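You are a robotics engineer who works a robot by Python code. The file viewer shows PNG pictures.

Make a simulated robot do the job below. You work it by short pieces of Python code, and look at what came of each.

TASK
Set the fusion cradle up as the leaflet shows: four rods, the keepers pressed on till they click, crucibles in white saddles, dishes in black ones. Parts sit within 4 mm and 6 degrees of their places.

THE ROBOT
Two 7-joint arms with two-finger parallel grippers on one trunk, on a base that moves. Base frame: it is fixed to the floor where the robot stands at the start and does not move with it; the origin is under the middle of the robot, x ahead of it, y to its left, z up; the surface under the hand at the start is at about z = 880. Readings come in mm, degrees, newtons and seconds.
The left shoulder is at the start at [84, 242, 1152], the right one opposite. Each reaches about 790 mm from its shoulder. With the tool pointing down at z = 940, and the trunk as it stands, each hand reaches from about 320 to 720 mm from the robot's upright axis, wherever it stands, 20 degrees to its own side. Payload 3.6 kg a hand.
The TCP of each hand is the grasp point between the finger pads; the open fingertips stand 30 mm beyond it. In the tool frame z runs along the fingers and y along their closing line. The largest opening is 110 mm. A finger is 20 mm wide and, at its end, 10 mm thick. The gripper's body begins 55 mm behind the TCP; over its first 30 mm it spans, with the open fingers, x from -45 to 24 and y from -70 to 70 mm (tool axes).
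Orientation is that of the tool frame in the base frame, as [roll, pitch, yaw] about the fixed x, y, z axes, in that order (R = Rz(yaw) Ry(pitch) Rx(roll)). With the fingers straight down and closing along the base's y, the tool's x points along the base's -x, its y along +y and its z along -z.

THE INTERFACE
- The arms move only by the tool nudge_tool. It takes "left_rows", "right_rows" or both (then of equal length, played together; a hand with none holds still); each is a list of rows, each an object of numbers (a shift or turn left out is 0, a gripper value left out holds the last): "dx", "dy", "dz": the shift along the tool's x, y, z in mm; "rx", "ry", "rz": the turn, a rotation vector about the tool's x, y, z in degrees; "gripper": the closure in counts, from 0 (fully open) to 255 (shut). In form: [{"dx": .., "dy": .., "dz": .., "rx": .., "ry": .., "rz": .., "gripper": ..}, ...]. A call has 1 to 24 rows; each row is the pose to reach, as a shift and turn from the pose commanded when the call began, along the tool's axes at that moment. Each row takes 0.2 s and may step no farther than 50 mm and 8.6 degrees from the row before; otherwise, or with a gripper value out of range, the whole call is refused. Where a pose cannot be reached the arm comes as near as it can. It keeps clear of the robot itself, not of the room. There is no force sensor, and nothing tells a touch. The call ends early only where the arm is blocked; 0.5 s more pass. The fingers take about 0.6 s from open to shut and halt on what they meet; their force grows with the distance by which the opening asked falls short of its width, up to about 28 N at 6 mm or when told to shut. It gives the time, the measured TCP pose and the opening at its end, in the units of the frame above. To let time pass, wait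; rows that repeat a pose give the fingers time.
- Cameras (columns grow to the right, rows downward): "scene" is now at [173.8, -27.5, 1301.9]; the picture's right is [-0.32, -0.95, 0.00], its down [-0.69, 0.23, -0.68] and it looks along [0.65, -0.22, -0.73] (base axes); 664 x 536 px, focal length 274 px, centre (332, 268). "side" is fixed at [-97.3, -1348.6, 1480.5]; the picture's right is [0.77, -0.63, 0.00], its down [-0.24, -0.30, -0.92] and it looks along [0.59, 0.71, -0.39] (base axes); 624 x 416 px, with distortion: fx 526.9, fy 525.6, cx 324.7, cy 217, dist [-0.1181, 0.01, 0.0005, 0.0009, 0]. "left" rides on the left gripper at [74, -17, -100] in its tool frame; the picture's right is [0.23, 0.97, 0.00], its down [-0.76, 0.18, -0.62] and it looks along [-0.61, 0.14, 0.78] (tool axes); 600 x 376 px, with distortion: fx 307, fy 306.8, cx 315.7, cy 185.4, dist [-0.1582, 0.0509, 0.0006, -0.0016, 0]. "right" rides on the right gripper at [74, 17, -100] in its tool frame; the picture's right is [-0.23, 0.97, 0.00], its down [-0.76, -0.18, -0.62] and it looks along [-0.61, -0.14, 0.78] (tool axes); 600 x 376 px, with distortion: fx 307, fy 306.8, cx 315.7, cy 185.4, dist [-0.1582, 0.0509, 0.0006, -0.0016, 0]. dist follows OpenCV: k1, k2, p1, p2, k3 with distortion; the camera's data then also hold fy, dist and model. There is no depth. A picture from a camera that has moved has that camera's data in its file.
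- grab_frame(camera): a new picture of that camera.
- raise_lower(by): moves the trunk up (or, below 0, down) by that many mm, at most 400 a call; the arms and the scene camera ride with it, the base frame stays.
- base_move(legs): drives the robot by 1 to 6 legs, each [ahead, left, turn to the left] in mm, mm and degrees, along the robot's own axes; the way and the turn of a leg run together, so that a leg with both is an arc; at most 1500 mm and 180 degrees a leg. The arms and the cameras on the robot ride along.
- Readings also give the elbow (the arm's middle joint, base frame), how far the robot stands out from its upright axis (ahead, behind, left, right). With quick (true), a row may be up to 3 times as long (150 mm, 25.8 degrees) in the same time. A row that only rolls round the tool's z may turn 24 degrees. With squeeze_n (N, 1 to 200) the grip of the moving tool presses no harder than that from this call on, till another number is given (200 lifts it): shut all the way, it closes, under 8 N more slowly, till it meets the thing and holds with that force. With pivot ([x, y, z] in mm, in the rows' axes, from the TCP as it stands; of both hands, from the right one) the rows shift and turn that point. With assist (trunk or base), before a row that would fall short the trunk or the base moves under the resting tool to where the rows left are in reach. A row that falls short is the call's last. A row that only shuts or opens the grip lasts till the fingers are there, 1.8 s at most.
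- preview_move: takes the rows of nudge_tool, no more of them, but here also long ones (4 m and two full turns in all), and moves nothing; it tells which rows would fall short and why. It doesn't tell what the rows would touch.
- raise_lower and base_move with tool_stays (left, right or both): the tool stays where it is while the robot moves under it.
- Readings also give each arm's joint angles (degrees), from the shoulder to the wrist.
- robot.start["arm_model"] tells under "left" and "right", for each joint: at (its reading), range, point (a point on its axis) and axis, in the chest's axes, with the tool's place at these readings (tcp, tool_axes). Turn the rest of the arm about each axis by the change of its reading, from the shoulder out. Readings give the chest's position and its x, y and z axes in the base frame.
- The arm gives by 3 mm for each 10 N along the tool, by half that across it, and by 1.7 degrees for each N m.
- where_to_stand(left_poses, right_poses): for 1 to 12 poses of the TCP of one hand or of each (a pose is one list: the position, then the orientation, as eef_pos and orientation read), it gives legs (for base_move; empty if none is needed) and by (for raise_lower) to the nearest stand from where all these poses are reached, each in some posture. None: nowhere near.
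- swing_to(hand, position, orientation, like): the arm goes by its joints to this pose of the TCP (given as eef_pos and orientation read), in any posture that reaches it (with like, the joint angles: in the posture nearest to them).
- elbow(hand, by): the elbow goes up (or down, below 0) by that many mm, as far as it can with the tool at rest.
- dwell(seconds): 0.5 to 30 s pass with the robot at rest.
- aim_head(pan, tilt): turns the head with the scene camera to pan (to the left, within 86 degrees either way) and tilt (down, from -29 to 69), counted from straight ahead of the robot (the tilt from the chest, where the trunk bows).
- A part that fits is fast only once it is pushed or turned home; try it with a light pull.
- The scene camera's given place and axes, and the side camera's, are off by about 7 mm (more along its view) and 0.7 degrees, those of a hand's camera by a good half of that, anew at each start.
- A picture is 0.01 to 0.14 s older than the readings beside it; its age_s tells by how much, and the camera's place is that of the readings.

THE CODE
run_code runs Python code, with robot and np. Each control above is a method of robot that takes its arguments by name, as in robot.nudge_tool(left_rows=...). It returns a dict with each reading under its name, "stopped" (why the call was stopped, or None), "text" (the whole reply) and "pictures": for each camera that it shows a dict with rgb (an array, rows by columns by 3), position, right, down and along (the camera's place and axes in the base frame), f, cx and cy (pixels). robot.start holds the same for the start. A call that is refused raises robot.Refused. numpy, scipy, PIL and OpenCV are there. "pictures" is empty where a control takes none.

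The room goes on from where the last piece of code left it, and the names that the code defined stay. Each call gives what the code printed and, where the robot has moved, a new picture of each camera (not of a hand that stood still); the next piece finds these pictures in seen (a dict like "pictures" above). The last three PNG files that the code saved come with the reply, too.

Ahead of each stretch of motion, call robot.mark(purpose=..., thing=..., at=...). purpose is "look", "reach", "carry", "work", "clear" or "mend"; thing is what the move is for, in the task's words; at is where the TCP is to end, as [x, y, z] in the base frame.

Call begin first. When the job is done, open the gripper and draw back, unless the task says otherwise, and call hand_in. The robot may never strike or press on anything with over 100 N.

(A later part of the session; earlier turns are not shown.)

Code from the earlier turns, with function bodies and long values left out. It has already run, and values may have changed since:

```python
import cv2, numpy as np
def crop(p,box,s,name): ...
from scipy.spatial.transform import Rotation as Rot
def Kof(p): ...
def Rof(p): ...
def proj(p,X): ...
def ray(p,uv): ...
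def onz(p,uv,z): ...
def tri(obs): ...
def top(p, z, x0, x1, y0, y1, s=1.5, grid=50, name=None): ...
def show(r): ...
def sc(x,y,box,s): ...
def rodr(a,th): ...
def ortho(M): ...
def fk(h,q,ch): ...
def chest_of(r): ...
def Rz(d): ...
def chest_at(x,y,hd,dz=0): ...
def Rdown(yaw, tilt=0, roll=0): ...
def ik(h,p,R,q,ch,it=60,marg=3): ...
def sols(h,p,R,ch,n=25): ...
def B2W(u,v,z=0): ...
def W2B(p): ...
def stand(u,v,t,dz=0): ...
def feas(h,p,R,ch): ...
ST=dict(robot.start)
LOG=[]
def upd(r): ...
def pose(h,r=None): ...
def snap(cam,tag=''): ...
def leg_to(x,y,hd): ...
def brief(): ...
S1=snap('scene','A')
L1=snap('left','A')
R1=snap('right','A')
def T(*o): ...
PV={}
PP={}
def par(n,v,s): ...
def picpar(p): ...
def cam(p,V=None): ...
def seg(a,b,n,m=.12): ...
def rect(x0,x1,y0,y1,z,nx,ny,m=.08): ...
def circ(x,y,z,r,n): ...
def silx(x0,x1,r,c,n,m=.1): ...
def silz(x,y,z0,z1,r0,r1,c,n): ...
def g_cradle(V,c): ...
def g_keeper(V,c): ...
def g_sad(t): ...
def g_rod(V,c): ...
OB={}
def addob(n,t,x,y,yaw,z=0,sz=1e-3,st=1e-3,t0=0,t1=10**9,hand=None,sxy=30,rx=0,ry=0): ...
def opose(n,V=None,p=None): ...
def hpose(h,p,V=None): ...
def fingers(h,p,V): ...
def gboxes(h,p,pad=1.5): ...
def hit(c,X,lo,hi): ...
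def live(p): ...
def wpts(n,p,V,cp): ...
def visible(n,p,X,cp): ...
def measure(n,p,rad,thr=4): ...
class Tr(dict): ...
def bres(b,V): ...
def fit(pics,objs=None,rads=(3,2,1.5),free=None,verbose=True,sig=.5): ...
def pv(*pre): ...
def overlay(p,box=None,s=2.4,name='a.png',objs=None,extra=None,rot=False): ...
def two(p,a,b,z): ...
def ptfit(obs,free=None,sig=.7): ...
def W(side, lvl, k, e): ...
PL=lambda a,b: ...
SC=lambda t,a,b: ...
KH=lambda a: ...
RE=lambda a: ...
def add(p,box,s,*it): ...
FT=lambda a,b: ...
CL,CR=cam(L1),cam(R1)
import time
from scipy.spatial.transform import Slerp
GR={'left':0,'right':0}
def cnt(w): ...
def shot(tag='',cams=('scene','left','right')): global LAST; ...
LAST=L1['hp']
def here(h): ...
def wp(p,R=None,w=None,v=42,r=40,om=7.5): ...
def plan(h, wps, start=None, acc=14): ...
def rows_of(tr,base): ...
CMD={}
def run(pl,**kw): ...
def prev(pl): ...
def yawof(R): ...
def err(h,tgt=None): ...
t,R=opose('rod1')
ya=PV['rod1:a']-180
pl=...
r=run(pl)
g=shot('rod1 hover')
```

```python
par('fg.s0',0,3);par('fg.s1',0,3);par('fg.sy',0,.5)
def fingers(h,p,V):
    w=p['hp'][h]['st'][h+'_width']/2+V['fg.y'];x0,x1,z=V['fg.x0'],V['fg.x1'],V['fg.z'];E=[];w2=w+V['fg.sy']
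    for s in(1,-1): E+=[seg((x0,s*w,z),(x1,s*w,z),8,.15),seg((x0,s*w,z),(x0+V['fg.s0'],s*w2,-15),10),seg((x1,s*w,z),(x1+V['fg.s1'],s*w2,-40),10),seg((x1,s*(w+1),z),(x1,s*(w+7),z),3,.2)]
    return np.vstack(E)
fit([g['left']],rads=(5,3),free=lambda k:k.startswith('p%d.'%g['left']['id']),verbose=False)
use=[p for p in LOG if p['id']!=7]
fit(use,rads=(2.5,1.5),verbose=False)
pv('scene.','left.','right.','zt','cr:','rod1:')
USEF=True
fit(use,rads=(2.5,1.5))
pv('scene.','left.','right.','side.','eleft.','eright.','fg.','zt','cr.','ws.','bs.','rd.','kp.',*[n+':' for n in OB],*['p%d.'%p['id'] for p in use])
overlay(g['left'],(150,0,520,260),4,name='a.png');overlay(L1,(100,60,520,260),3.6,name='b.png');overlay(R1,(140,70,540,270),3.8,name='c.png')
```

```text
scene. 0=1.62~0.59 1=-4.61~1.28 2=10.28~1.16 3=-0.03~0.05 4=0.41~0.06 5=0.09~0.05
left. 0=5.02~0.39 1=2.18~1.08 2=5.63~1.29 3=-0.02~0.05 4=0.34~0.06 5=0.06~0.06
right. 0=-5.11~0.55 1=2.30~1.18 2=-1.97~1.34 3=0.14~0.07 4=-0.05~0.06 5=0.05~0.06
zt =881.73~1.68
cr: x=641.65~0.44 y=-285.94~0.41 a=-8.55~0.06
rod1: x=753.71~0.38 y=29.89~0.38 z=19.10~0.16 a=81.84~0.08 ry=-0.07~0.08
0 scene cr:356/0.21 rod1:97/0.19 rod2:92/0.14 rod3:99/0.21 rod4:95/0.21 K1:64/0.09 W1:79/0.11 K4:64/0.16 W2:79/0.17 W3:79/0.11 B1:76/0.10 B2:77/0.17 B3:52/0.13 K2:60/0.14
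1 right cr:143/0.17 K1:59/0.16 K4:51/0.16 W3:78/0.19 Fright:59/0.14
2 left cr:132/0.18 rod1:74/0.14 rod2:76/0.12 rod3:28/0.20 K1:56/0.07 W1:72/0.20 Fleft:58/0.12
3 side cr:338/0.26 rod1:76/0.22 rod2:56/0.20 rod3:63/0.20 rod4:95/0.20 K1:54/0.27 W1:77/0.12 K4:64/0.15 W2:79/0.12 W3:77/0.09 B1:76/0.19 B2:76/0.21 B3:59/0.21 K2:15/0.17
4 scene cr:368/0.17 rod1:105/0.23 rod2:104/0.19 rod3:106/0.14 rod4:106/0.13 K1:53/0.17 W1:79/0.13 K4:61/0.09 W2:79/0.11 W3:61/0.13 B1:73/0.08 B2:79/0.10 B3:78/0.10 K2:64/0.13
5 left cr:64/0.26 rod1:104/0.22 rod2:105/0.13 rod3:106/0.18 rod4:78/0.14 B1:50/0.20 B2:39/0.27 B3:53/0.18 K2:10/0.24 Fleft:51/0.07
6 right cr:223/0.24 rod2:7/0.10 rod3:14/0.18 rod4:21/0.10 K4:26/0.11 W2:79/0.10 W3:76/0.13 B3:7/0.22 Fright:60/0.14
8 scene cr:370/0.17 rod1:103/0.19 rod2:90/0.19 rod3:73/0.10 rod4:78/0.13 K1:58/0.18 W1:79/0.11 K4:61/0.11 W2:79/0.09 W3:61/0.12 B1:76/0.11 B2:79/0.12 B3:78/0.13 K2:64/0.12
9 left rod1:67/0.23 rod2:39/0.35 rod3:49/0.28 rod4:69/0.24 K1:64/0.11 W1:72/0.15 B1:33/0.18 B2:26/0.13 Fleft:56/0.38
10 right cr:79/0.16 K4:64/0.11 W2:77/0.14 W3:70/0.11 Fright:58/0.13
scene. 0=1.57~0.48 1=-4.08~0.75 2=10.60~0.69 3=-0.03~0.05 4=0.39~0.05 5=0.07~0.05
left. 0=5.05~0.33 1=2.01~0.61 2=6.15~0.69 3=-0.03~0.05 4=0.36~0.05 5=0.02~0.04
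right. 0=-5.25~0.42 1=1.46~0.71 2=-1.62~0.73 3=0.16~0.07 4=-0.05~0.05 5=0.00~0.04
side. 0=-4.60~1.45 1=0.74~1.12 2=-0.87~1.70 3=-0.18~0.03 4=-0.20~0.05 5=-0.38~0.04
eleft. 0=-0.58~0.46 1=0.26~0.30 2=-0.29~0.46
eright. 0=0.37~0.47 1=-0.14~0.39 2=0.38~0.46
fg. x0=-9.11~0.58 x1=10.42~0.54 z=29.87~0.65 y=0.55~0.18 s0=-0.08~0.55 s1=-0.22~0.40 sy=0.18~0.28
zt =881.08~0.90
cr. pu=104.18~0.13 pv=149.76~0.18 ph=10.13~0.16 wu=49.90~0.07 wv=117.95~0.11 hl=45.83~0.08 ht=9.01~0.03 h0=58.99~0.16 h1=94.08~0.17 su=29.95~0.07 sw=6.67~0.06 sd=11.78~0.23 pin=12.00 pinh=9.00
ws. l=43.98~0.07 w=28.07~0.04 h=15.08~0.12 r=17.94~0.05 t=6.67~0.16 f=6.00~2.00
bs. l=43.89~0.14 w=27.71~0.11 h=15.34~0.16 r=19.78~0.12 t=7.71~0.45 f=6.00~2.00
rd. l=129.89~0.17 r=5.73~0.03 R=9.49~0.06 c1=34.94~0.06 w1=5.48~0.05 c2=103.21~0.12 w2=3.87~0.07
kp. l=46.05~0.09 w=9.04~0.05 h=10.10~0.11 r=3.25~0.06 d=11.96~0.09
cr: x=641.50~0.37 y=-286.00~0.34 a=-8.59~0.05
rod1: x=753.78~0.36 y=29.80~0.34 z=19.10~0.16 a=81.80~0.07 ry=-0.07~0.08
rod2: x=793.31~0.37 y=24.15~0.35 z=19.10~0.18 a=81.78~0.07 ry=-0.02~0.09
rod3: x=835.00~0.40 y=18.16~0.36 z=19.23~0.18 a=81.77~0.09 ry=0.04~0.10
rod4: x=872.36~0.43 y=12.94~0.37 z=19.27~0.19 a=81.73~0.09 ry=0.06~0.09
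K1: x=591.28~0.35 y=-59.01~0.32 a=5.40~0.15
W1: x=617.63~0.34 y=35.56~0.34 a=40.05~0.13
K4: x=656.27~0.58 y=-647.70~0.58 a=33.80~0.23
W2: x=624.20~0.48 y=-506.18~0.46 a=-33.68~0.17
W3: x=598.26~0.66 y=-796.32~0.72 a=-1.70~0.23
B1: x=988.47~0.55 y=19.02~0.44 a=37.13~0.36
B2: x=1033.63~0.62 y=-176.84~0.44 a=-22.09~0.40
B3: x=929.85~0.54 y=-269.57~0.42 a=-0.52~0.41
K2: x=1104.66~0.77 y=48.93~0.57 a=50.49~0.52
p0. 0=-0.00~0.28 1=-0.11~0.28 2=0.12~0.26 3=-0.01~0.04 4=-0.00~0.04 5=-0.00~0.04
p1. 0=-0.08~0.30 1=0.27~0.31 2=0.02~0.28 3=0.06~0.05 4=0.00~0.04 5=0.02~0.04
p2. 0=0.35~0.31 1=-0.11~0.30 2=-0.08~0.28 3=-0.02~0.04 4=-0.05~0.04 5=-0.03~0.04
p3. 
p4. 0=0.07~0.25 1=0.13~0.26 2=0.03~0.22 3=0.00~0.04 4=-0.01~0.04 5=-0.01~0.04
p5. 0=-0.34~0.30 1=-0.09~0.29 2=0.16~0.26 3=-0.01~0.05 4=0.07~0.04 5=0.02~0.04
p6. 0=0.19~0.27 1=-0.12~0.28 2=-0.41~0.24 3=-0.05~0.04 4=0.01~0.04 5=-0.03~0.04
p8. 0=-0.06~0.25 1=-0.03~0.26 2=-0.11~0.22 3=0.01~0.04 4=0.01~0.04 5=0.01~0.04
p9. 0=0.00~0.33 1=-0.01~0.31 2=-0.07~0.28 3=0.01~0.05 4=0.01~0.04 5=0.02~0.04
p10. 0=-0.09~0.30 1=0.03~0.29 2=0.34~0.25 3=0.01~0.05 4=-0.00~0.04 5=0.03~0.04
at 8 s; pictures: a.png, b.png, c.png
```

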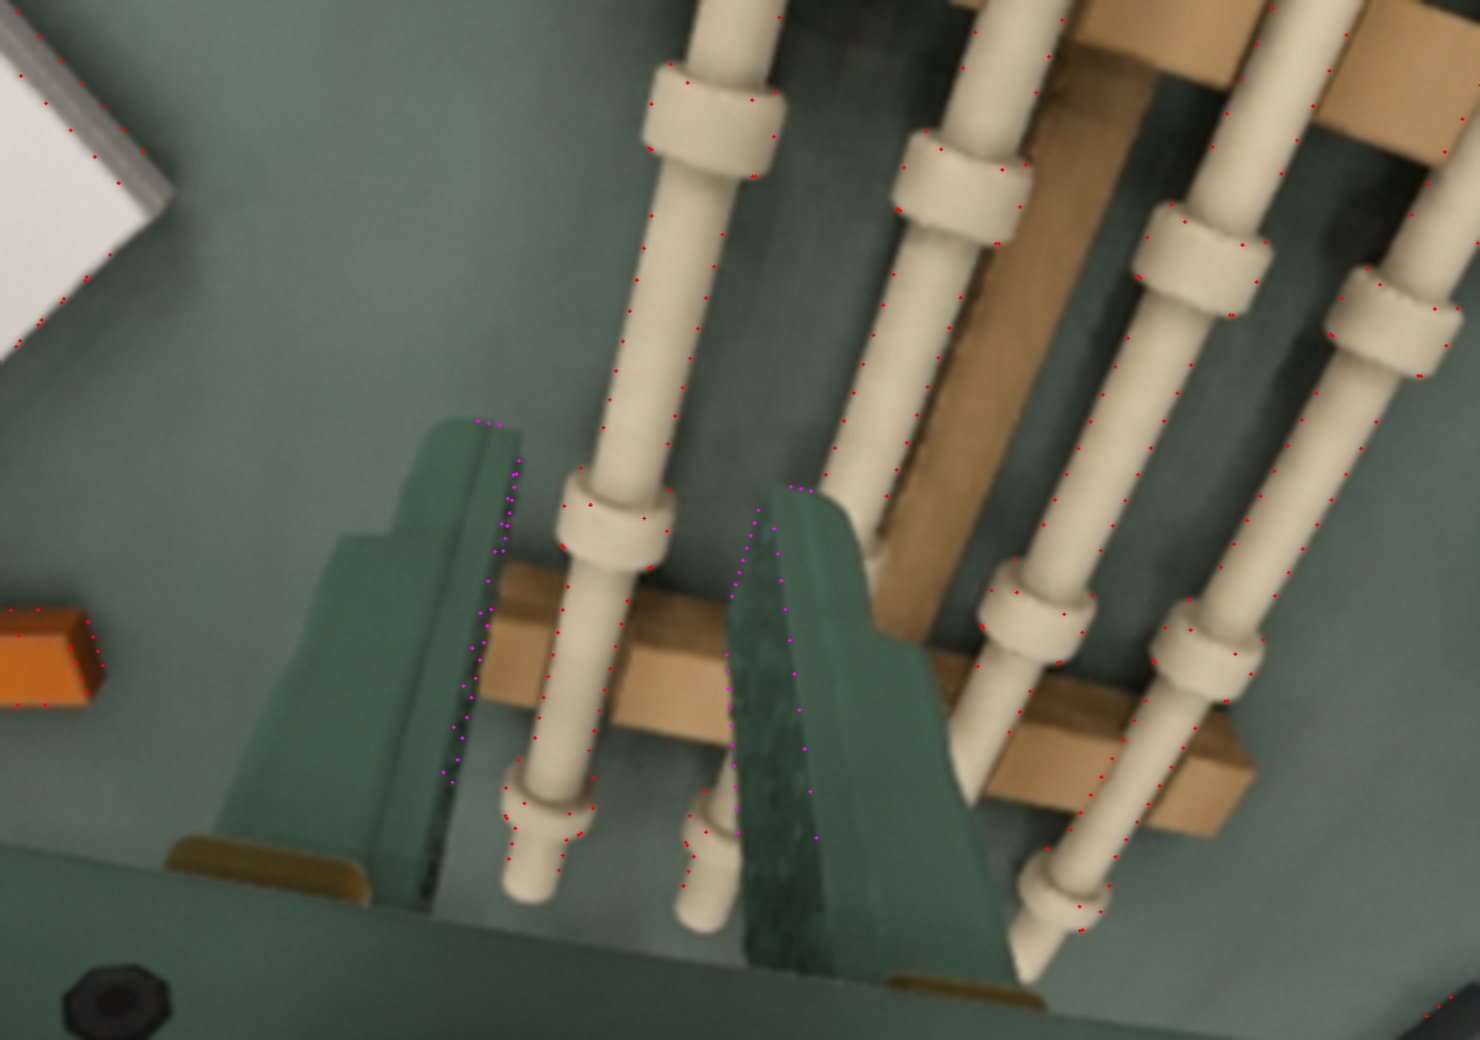

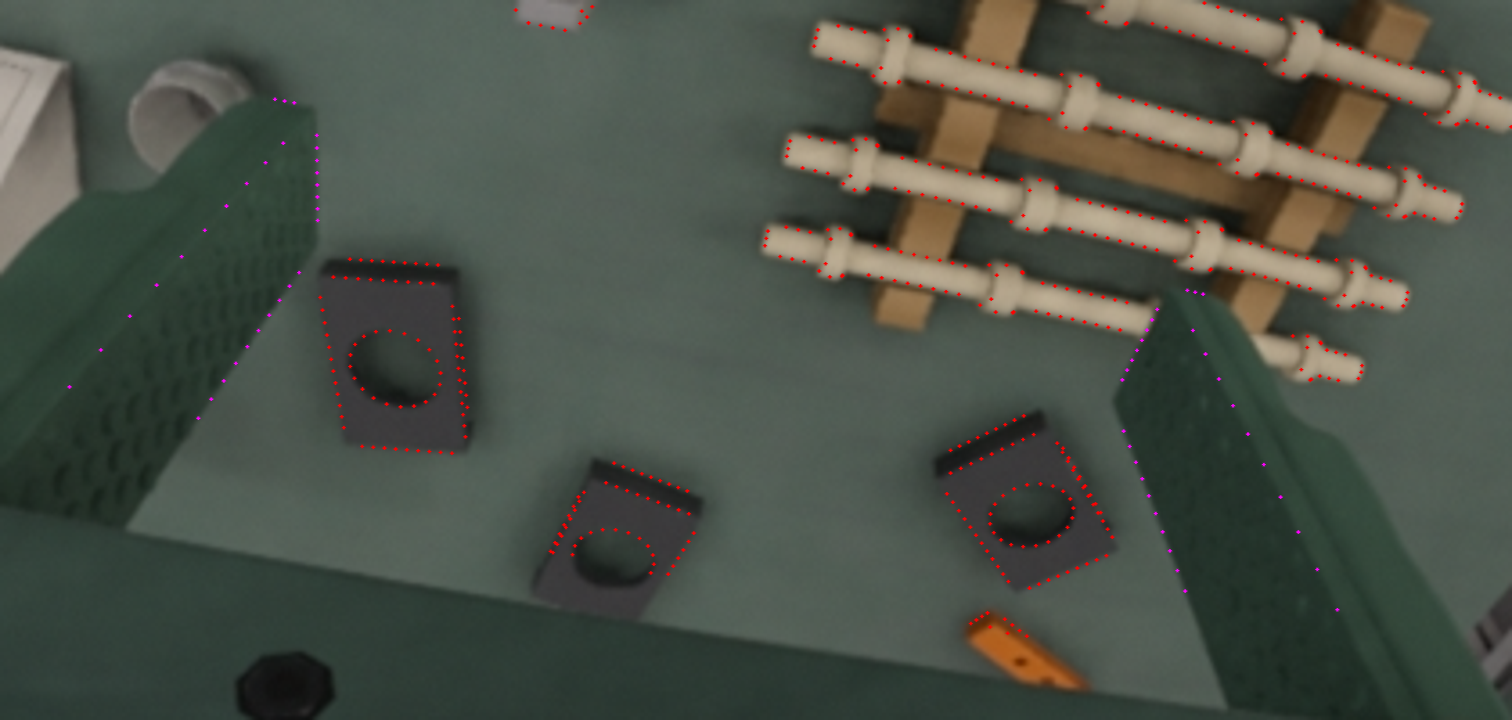

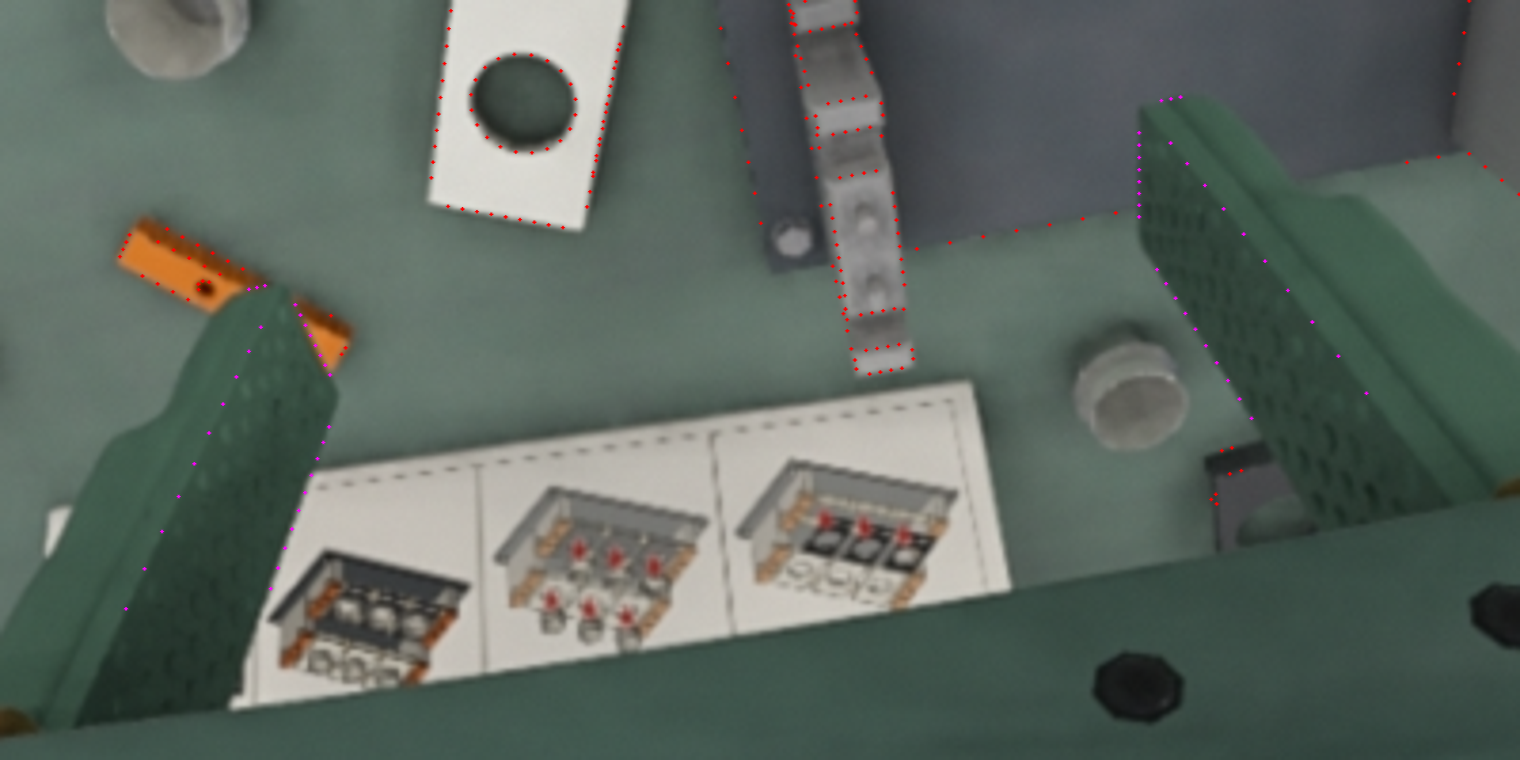

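```python
for k,v in {'cr.pu':104,'cr.pv':150,'cr.ph':10,'cr.wu':50,'cr.wv':118,'cr.hl':46,'cr.ht':9,'cr.h0':59,'cr.h1':94,'cr.su':30,'cr.sw':6.75,'cr.sd':12,'ws.l':44,'ws.w':28,'ws.h':15,'ws.r':18,'ws.t':7,'bs.l':44,'bs.w':28,'bs.h':15,'bs.r':20,'bs.t':7,'ws.f':6,'bs.f':6,'kp.l':46,'kp.w':9,'kp.h':10,'kp.r':3.25,'kp.d':12,'rd.l':130,'rd.r':5.9,'rd.R':9.5,'rd.c1':35,'rd.w1':5.5,'rd.c2':103.2,'rd.w2':3.9}.items(): par(k,v,1e-3)
fit(use,rads=(1.5,),verbose=False);pv('zt','cr:','rod1:','left.')
def CRP(u,v,z):
    t,R=opose('cr');return t+R@np.array([u,v,z],float)
def local(g,objs=None,rads=(2.5,1.5),verbose=True):
    ids=['p%d.'%p['id'] for p in g.values()]
    return fit(list(g.values()),rads=rads,verbose=verbose,free=lambda k:any(k.startswith(i) for i in ids) or k.split(':')[0] in(objs or []))
def hold(h,w,n=1): 
    p,R=CMD[h];return [(p,R,cnt(w))]*n
def take(n,h,new):
    # the part n now rides in hand h
    t,R=opose(n);tp,tR=here(h);F=tR@np.diag([-1.,1,-1]);l=F.T@(t-tp);e=Rot.from_matrix(F.T@R).as_euler('xyz',degrees=True)
    addob(new,OB[n]['t'],l[0],l[1],e[2],z=l[2],sz=1,st=1.5,hand=h,sxy=1.5,t0=LAST[h]['id']-1,rx=0 if OB[n]['t']=='rd' else e[0],ry=e[1]);PP[new+':a']=(PV[new+':a'],1.5)
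def gone(n): OB[n]['t1']=len(LOG)-1
def grasp(h,p,R,via=(),w=0,**kw):
    tr,b=plan(h,list(via)+[wp(p,R,v=22)]);tr=tr+[(tr[-1][0],tr[-1][1],cnt(w))]
    return run({h:(tr,b)},**kw)
t,R=opose('rod1');tgt=t+[0,0,23];Rg=Rdown(PV['rod1:a']-180)
robot.mark(purpose='reach',thing='first rod',at=tgt.tolist())
grasp('left',tgt,Rg);gone('rod1');g=shot('rod1 gripped');err('left')
take('rod1','left','h1');local(g,['h1']);pv('h1:');overlay(g['left'],name='a.png')
```

```text
zt =881.00~0.83
cr: x=641.42~0.37 y=-286.06~0.31 a=-8.59~0.05
rod1: x=753.86~0.34 y=29.84~0.32 z=18.85~0.12 a=81.81~0.06 ry=-0.05~0.08
left. 0=5.07~0.31 1=1.94~0.59 2=6.14~0.68 3=-0.03~0.05 4=0.35~0.05 5=0.03~0.04
left at [756.2  28.7 922.5] yaw -98.39 err [ 2.33 -1.14 -0.34] [ 0.01 -0.12 -0.2 ] read-cam [-0.6  0.6  0.2] w 11.1 q [74, 49, -60, 96, 118, -126, -4]
11 scene cr:367/0.19 rod2:55/0.27 rod3:56/0.19 rod4:54/0.20 K1:57/0.14 W1:79/0.11 K4:61/0.12 W2:79/0.09 W3:59/0.10 B1:76/0.10 B2:79/0.12 B3:79/0.13 K2:64/0.14 h1:87/0.24
12 left rod2:27/0.20 rod3:45/0.29 rod4:38/0.17 W1:52/0.38 B2:19/0.41 h1:15/0.25 Fleft:25/0.48
13 right cr:77/0.17 K4:64/0.13 W2:77/0.15 W3:70/0.14 Fright:58/0.13
h1: x=-0.65~0.10 y=0.03~0.13 z=-22.77~0.25 a=-179.90~0.16 ry=0.06~0.21
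at 10 s; pictures: scene, left, side, a.png
```

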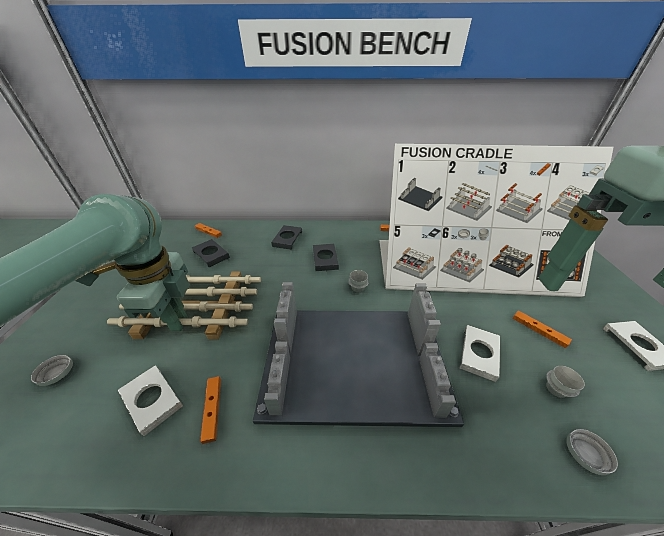

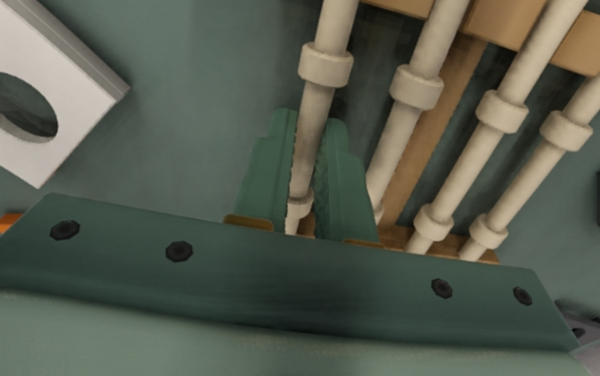

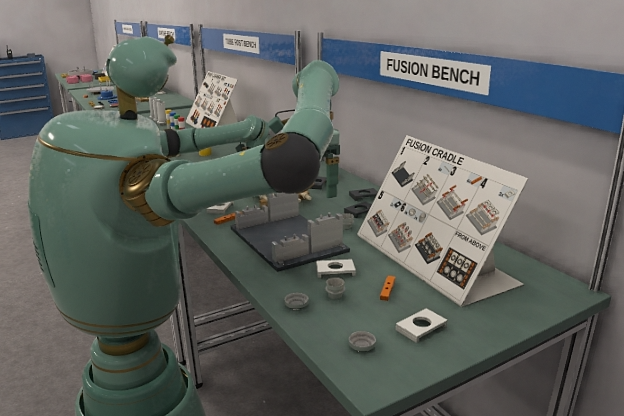

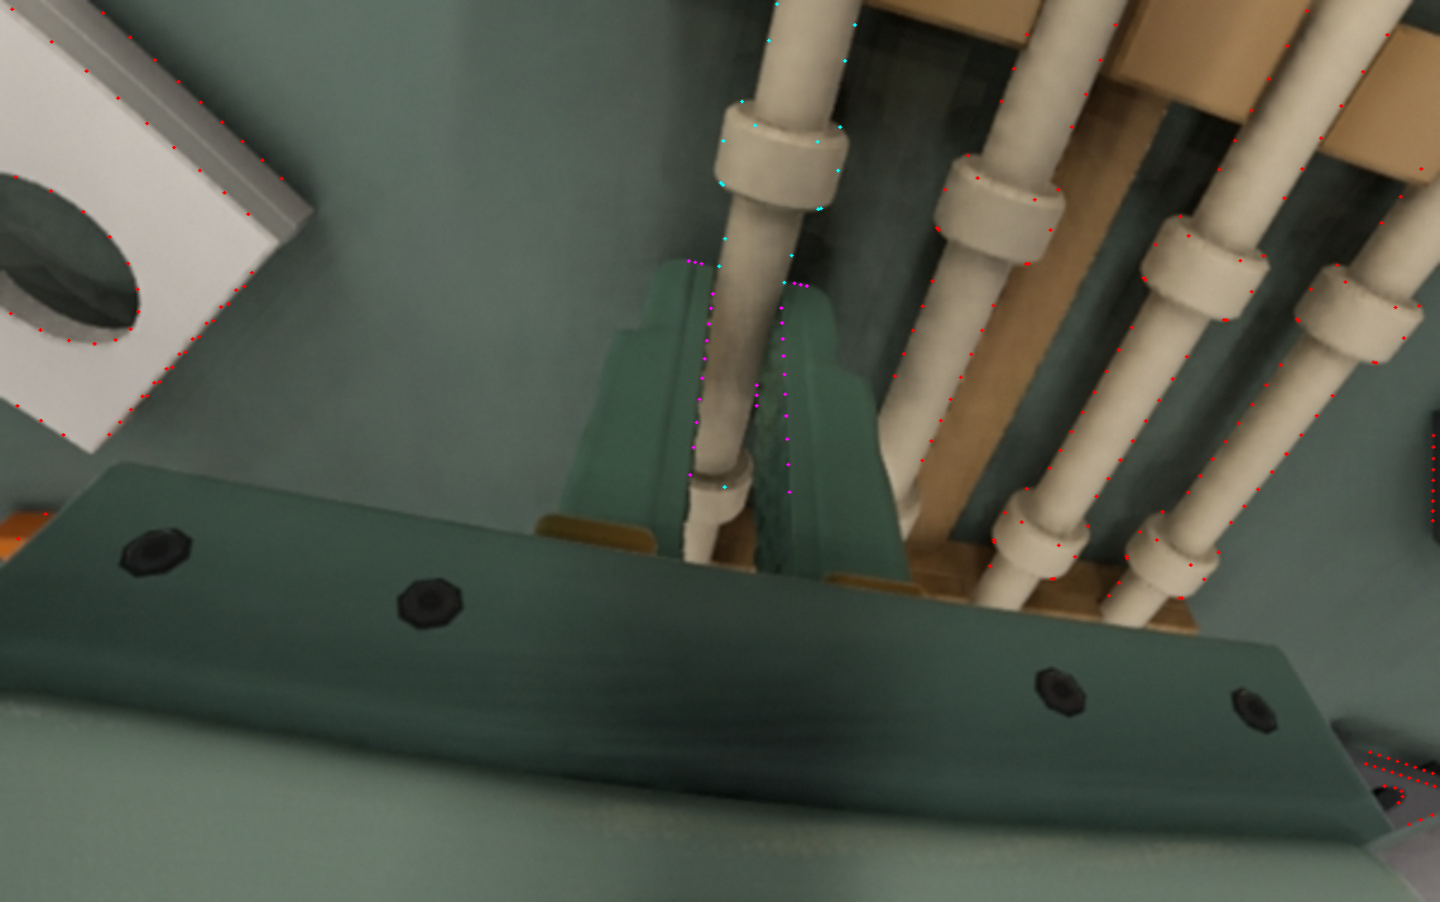

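```python
g=shot('rod1 gripped 2');local(g,['h1']);err('left');pv('h1:')
def aim(n,h,t,R):
    # hand pose that puts the held part n at (t,R)
    tp,tR=here(h);ot,oR=opose(n,PV,LAST[h]);Q=R@oR.T
    return t+Q@(tp-ot),Q@tR
def rodgoal(u,dz=0):
    return CRP(u,0,(59 if u<0 else 94)-6+dz),Rz(PV['cr:a']+90)
def aimrod(n,u,dz):
    t,R=rodgoal(u,dz);tp,tR=here('left');ot,oR=opose(n,PV,LAST['left'])
    # keep the closing line level, align the rod's axis only
    x=oR[:,0];y=tR[:,1]-x*(x@tR[:,1]);y/=np.linalg.norm(y);A=np.c_[x,y,np.cross(x,y)]
    x2=R[:,0]*np.sign(R[:,0]@x);y2=R[:,1]*np.sign(R[:,1]@y);Q=np.c_[x2,y2,np.cross(x2,y2)]@A.T
    return t+Q@(tp-ot),Q@tR
p0,R0=here('left');p1,R1_=aimrod('h1',-80,22)
pl={'left':plan('left',[wp([p0[0],p0[1],1030],r=60,v=35),wp([p1[0],p1[1],1030],R1_,r=45),wp(p1,v=25)])}
for p,_,_ in pl['left'][0]: print(W2B(p).round())
prev(pl)
```

```text
14 scene cr:367/0.18 rod2:56/0.27 rod3:56/0.19 rod4:54/0.20 K1:54/0.14 W1:79/0.11 K4:61/0.12 W2:79/0.10 W3:59/0.10 B1:77/0.11 B2:79/0.13 B3:79/0.13 K2:64/0.14 h1:89/0.24
15 left rod2:27/0.18 rod3:45/0.28 rod4:38/0.21 W1:52/0.38 B2:19/0.44 h1:17/0.22 Fleft:25/0.49
16 right cr:77/0.17 K4:64/0.12 W2:77/0.14 W3:70/0.14 Fright:58/0.13
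left at [755.7  29.  922.5] yaw -98.44 err [ 1.83 -0.85 -0.34] [ 0.07 -0.12 -0.25] read-cam [-0.1  0.3  0.2] w 11.1 q [74, 49, -60, 96, 118, -126, -4]
h1: x=-0.64~0.10 y=0.04~0.12 z=-22.71~0.25 a=-179.90~0.15 ry=0.04~0.21
[ 69. 327. 933.]
[ 69. 327. 957.]
[ 68. 325. 990.]
[  61.  309. 1019.]
[  45.  275. 1030.]
[  29.  237. 1030.]
[  12.  200. 1030.]
[  -5.  163. 1030.]
[ -22.  125. 1030.]
[ -38.   88. 1030.]
[ -55.   51. 1030.]
[ -70.   18. 1026.]
[ -77.    2. 1008.]
[-78.  -1. 987.]
[-78.  -1. 979.]
rows {'left': 15} | every row is in reach
at 10 s; pictures: scene, side
```

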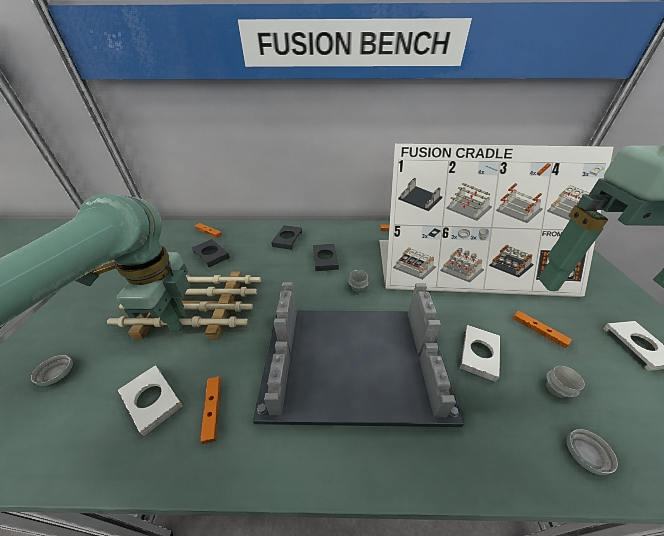

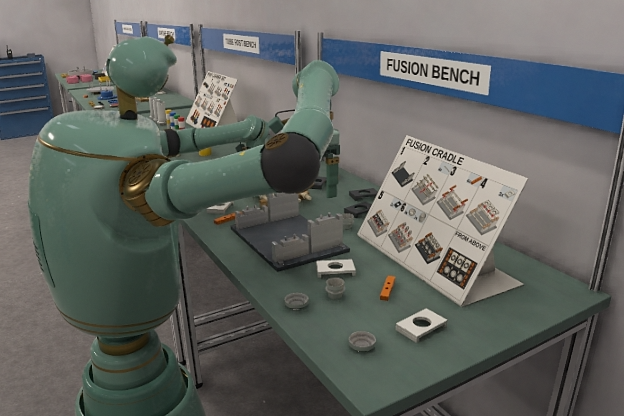

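```python
TC={'left':(CMD['left'][0]+[1.63,.52,-.09],Rot.from_rotvec(np.radians([-.17,-.09,-.23])).as_matrix()@CMD['left'][1]),'right':CMD['right']}
def run(pl,**kw):
    N=max(len(t) for t,b in pl.values());base={h:b for h,(t,b) in pl.items()};tr={h:t+[t[-1]]*(N-len(t)) for h,(t,b) in pl.items()}
    for i in range(0,N,24):
        r=upd(robot.nudge_tool(**{h+'_rows':rows_of(tr[h][i:i+24],base[h]) for h in tr},**kw))
        for h in tr:
            e=tr[h][i:i+24][-1];b=base[h];TC[h]=(TC[h][0]+TC[h][1]@b[1].T@(e[0]-b[0]),TC[h][1]@b[1].T@e[1])
            base[h]=e[:2];GR[h]=e[2];CMD[h]=e[:2]
        if r.get('stopped') or 'short' in r['text']: print(r['text']);raise RuntimeError('move ended early')
    return r
def err(h):
    p,R=here(h);f=lambda T:str((p-T[0]).round(2))+str(np.degrees(Rot.from_matrix(R@T[1].T).as_rotvec()).round(2))
    print(h,'at',p.round(1),'yaw %.2f'%yawof(R),'err',f(CMD[h]),'vs TC',f(TC[h]),'read-cam',(pose(h)[0]-p).round(1),'w',ST[h+'_width'],'q',np.round(ST[h+'_joint angles']).astype(int).tolist(),'chest z',ST['chest position'][2],'t',ST['time'])
def incr(n,p=None):
    t,R=opose(n,PV,p or LAST['left']);c,C=opose('cr');l=C.T@(t-c);e=Rot.from_matrix(C.T@R).as_euler('xyz',degrees=True)
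    print(n,'in cradle u,v,z',l.round(2),'rx,ry,yaw',e.round(2));return l,e
robot.mark(purpose='carry',thing='first rod',at=p1.tolist())
run(pl);g=shot('rod1 over slot');local(g,['h1']);err('left');pv('h1:');incr('h1')
overlay(g['left'],name='a.png');overlay(g['scene'],(230,250,490,440),5.5,name='b.png')
```

```text
17 scene cr:167/0.19 K1:58/0.14 W1:79/0.10 K4:61/0.12 W2:79/0.12 W3:61/0.10 h1:67/0.20
18 left cr:18/0.39 h1:19/0.39 Fleft:26/0.46
19 right cr:77/0.18 K4:64/0.11 W2:76/0.17 W3:70/0.14 Fright:58/0.14
left at [ 559.5 -274.4  979.5] yaw -98.42 err [-2.65  0.34  0.76][ 0.05 -0.1   0.26] vs TC [-2.6  -1.2  -0.88][ 0.29 -0.13  0.24] read-cam [0.6 0.2 0.5] w 11.1 q [96, 7, -83, 108, 129, -120, 51] chest z 1155.6 t 13.9
h1: x=-0.90~0.15 y=-0.30~0.14 z=-23.87~0.34 a=-180.14~0.16 ry=0.29~0.30
h1 in cradle u,v,z [-82.97   0.23  74.61] rx,ry,yaw [-9.000e-02  1.900e-01  9.003e+01]
at 14 s; pictures: scene, left, side, a.png, b.png
```

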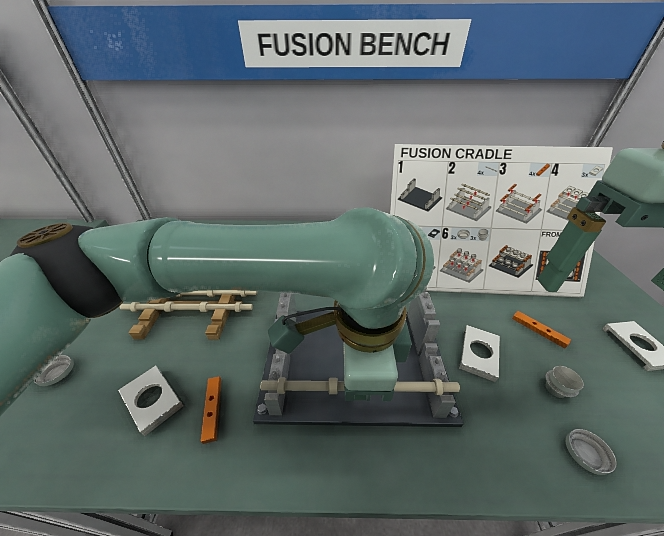

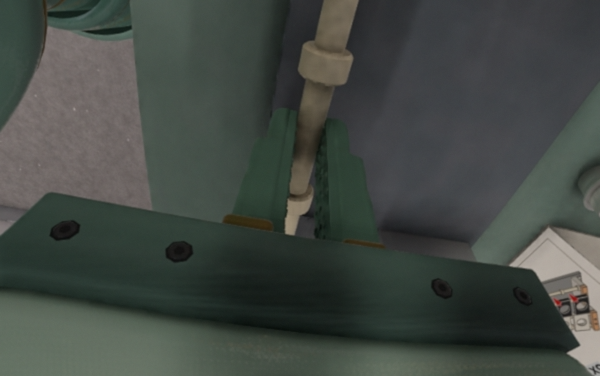

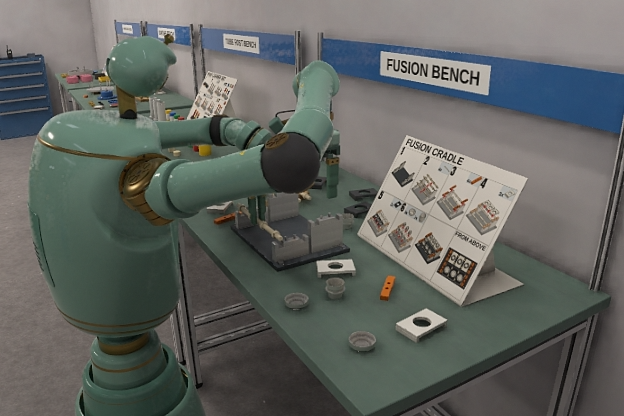

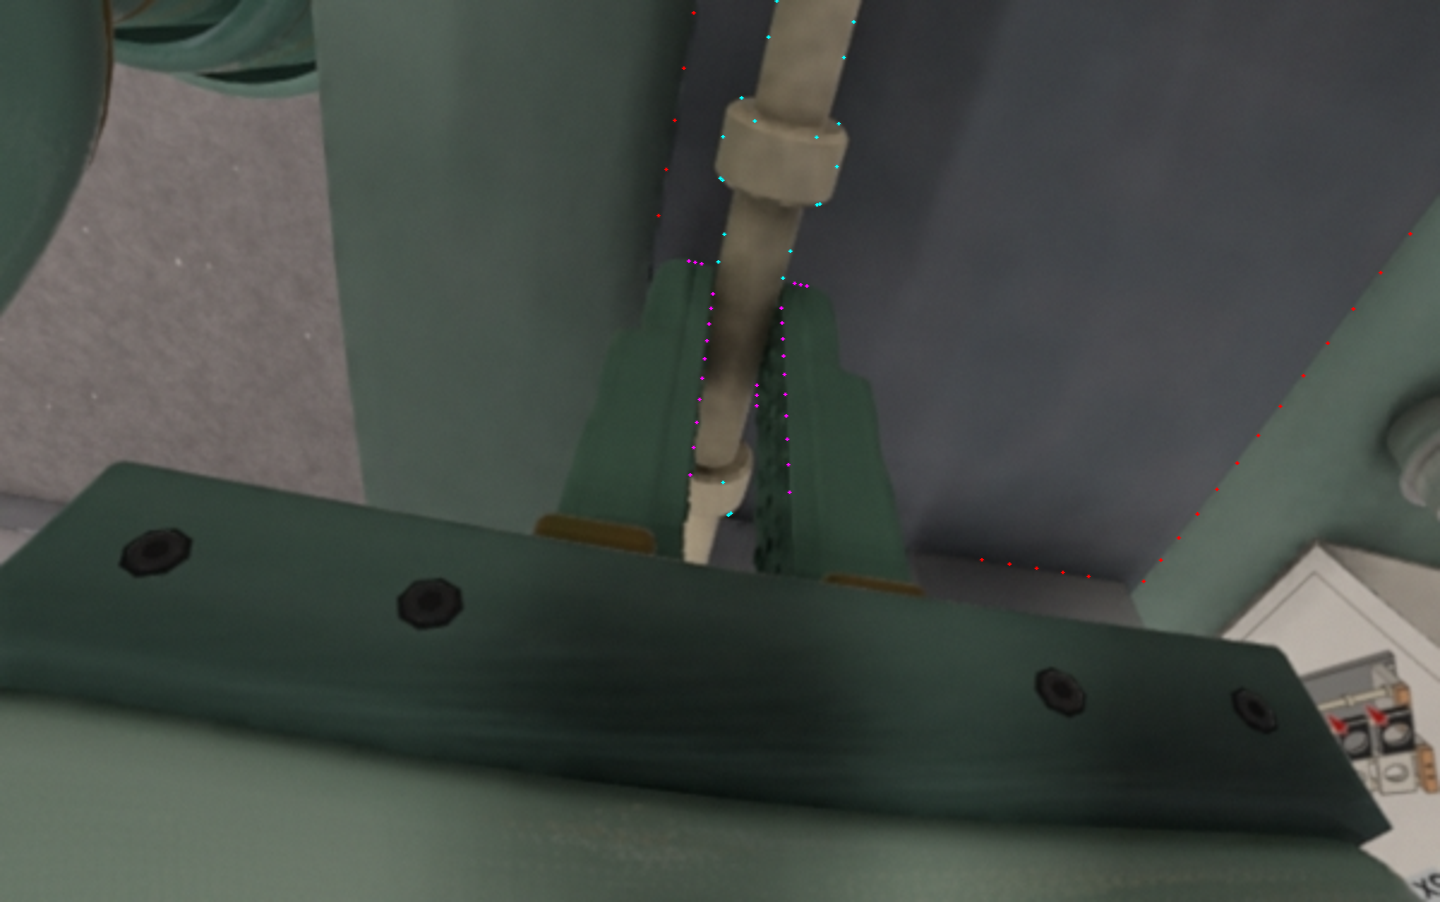

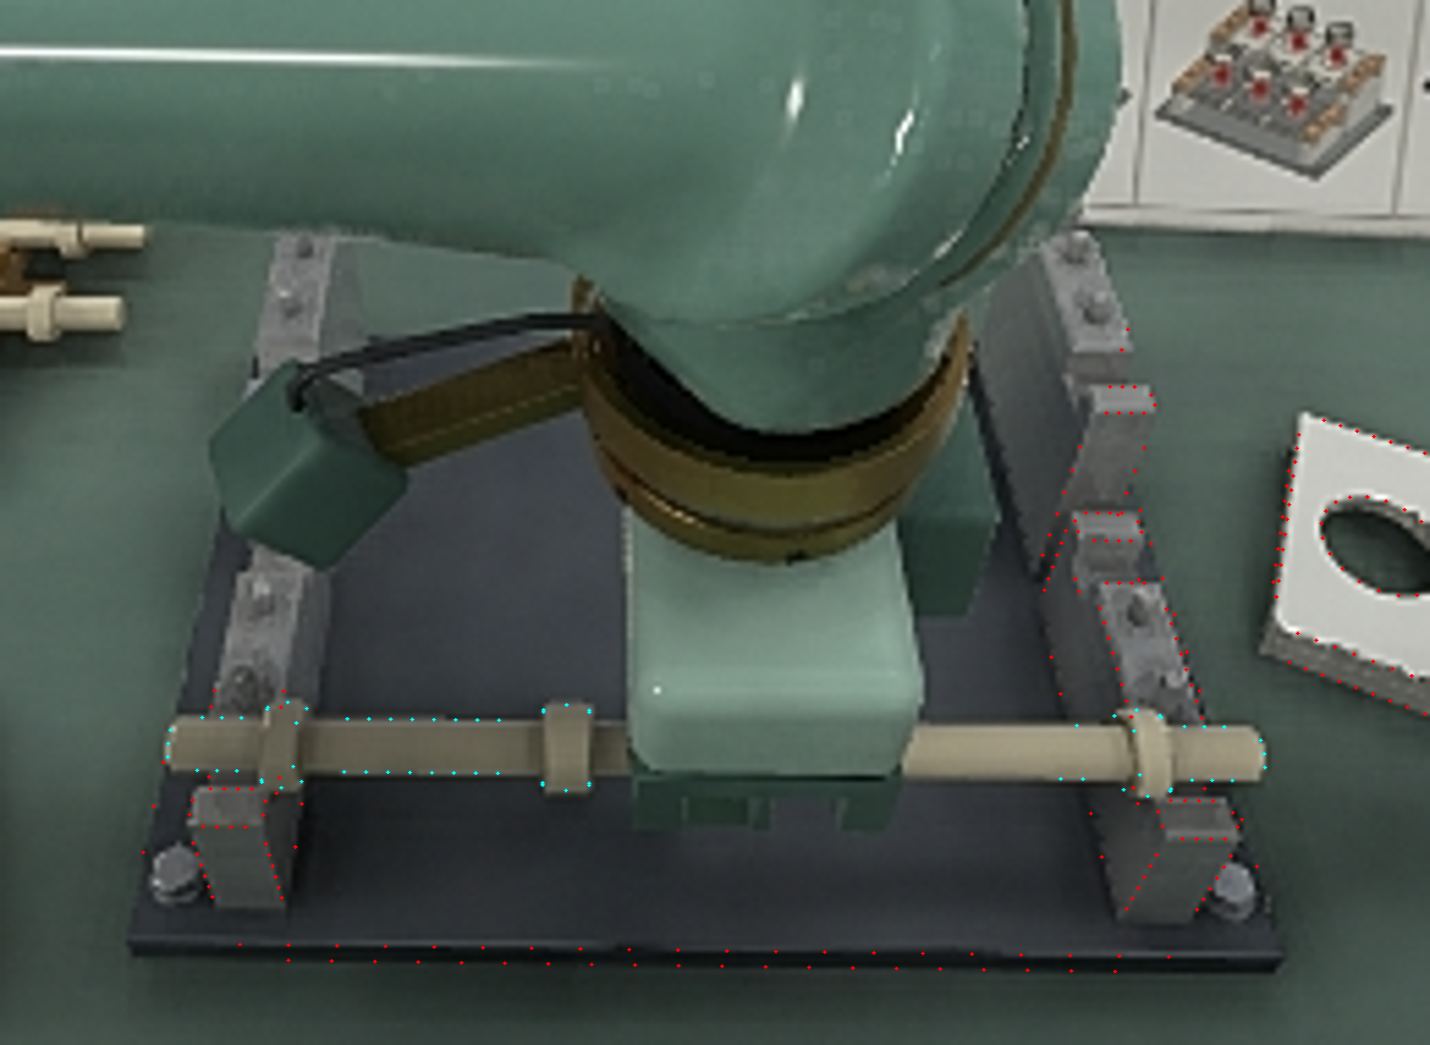

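```python
g=shot('rod1 over slot 2');local(g,['h1'],verbose=False);err('left');incr('h1')
for p in LOG:
    if p['cam']=='left':
        s=p['st'];f,R,_,_=fk('left',s['left_joint angles'],chest_of(s));t,tR=hpose('left',p)
        print(p['id'],p['tag'],'true',t.round(1),'fk-true',(f-t).round(1),np.degrees(Rot.from_matrix(R@tR.T).as_rotvec()).round(2),'read-true',(pose('left',s)[0]-t).round(1),s['left_joint angles'],s['chest position'])
print(TC['left'][0])
```

```text
left at [ 559.6 -274.4  979.5] yaw -98.43 err [-2.62  0.33  0.78][ 0.05 -0.11  0.26] vs TC [-2.56 -1.21 -0.87][ 0.29 -0.14  0.24] read-cam [0.5 0.2 0.5] w 11.1 q [96, 7, -83, 108, 129, -120, 51] chest z 1155.6 t 13.9
h1 in cradle u,v,z [-82.95   0.23  74.6 ] rx,ry,yaw [-0.1   0.21 90.02]
2 start true [ 518.   135.9 1184.4] fk-true [-0.5  0.5  0.1] [-0.03 -0.14  0.06] read-true [-0.  -0.6 -1.8] [132.6, 25.5, -98.3, 79.7, 162.2, -126.0, 99.3] [65.3, 0.4, 1155.5]
5 A true [ 726.6 -124.9 1184.3] fk-true [-0.8 -0.2 -0.4] [ 0.04 -0.03  0.09] read-true [ 0.1 -1.  -1. ] [132.6, 25.5, -98.4, 79.7, 162.3, -126.0, 99.3] [258.8, -195.1, 1155.3]
9 rod1 hover true [ 750.7   30.3 1000. ] fk-true [-0.5  0.2  0.2] [-0.04 -0.14 -0.  ] read-true [ 0.6  0.9 -0.5] [87.7, 50.8, -65.7, 97.5, 133.1, -133.5, 3.9] [258.6, -195.1, 1155.6]
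12 rod1 gripped true [755.7  29.  922.5] fk-true [0.2 0.9 0.2] [-0.08 -0.15  0.03] read-true [-0.1  0.3  0.2] [74.3, 49.0, -60.3, 96.4, 118.2, -125.6, -4.5] [259.6, -194.7, 1154.2]
15 rod1 gripped 2 true [755.7  29.  922.5] fk-true [0.2 0.9 0.2] [-0.09 -0.15  0.03] read-true [-0.1  0.3  0.2] [74.3, 49.0, -60.3, 96.4, 118.2, -125.6, -4.5] [259.6, -194.7, 1154.2]
18 rod1 over slot true [ 559.5 -274.4  979.5] fk-true [-0.9  1.2  0.3] [-0.12 -0.07 -0.02] read-true [0.6 0.2 0.5] [96.4, 7.1, -83.3, 107.9, 129.0, -119.9, 51.1] [257.8, -194.5, 1155.6]
21 rod1 over slot 2 true [ 559.6 -274.4  979.5] fk-true [-1.   1.2  0.3] [-0.11 -0.06 -0.02] read-true [0.5 0.2 0.5] [96.4, 7.1, -83.3, 107.9, 129.0, -119.9, 51.1] [257.8, -194.5, 1155.6]
[ 562.13207902 -273.21235746  980.36437459]
at 14 s; pictures: none, as the robot has not moved
```

```python
pa,Ra=aimrod('h1',-80,15);pb,Rb=aimrod('h1',-80,.3)
robot.mark(purpose='carry',thing='first rod',at=pb.tolist())
run({'left':plan('left',[wp(pa,Ra,v=8,r=3),wp(pb,Rb,v=6)])});g=shot('rod1 in');local(g,['h1']);err('left');pv('h1:');incr('h1')
overlay(g['scene'],(230,280,490,440),5.5,name='b.png')
```

```text
23 scene cr:177/0.19 K1:55/0.16 W1:79/0.12 K4:61/0.12 W2:79/0.13 W3:61/0.10 h1:59/0.19
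24 left cr:12/0.06 h1:20/0.41 Fleft:24/0.49
25 right cr:77/0.18 K4:64/0.10 W2:73/0.15 W3:70/0.16 Fright:58/0.12
left at [ 563.4 -274.8  959.4] yaw -98.65 err [0.93 0.39 1.17][-0.26  0.15 -0.2 ] vs TC [-1.58 -0.7   0.3 ][0.03 0.02 0.04] read-cam [ 0.1 -0.8 -1. ] w 11.1 q [93, 7, -84, 107, 126, -119, 49] chest z 1155.7 t 14.9
h1: x=-0.69~0.16 y=-0.36~0.14 z=-24.18~0.36 a=-180.54~0.18 ry=0.98~0.34
h1 in cradle u,v,z [-79.22   0.19  54.18] rx,ry,yaw [ 0.11  0.94 89.41]
at 15 s; pictures: scene, left, side, b.png
```

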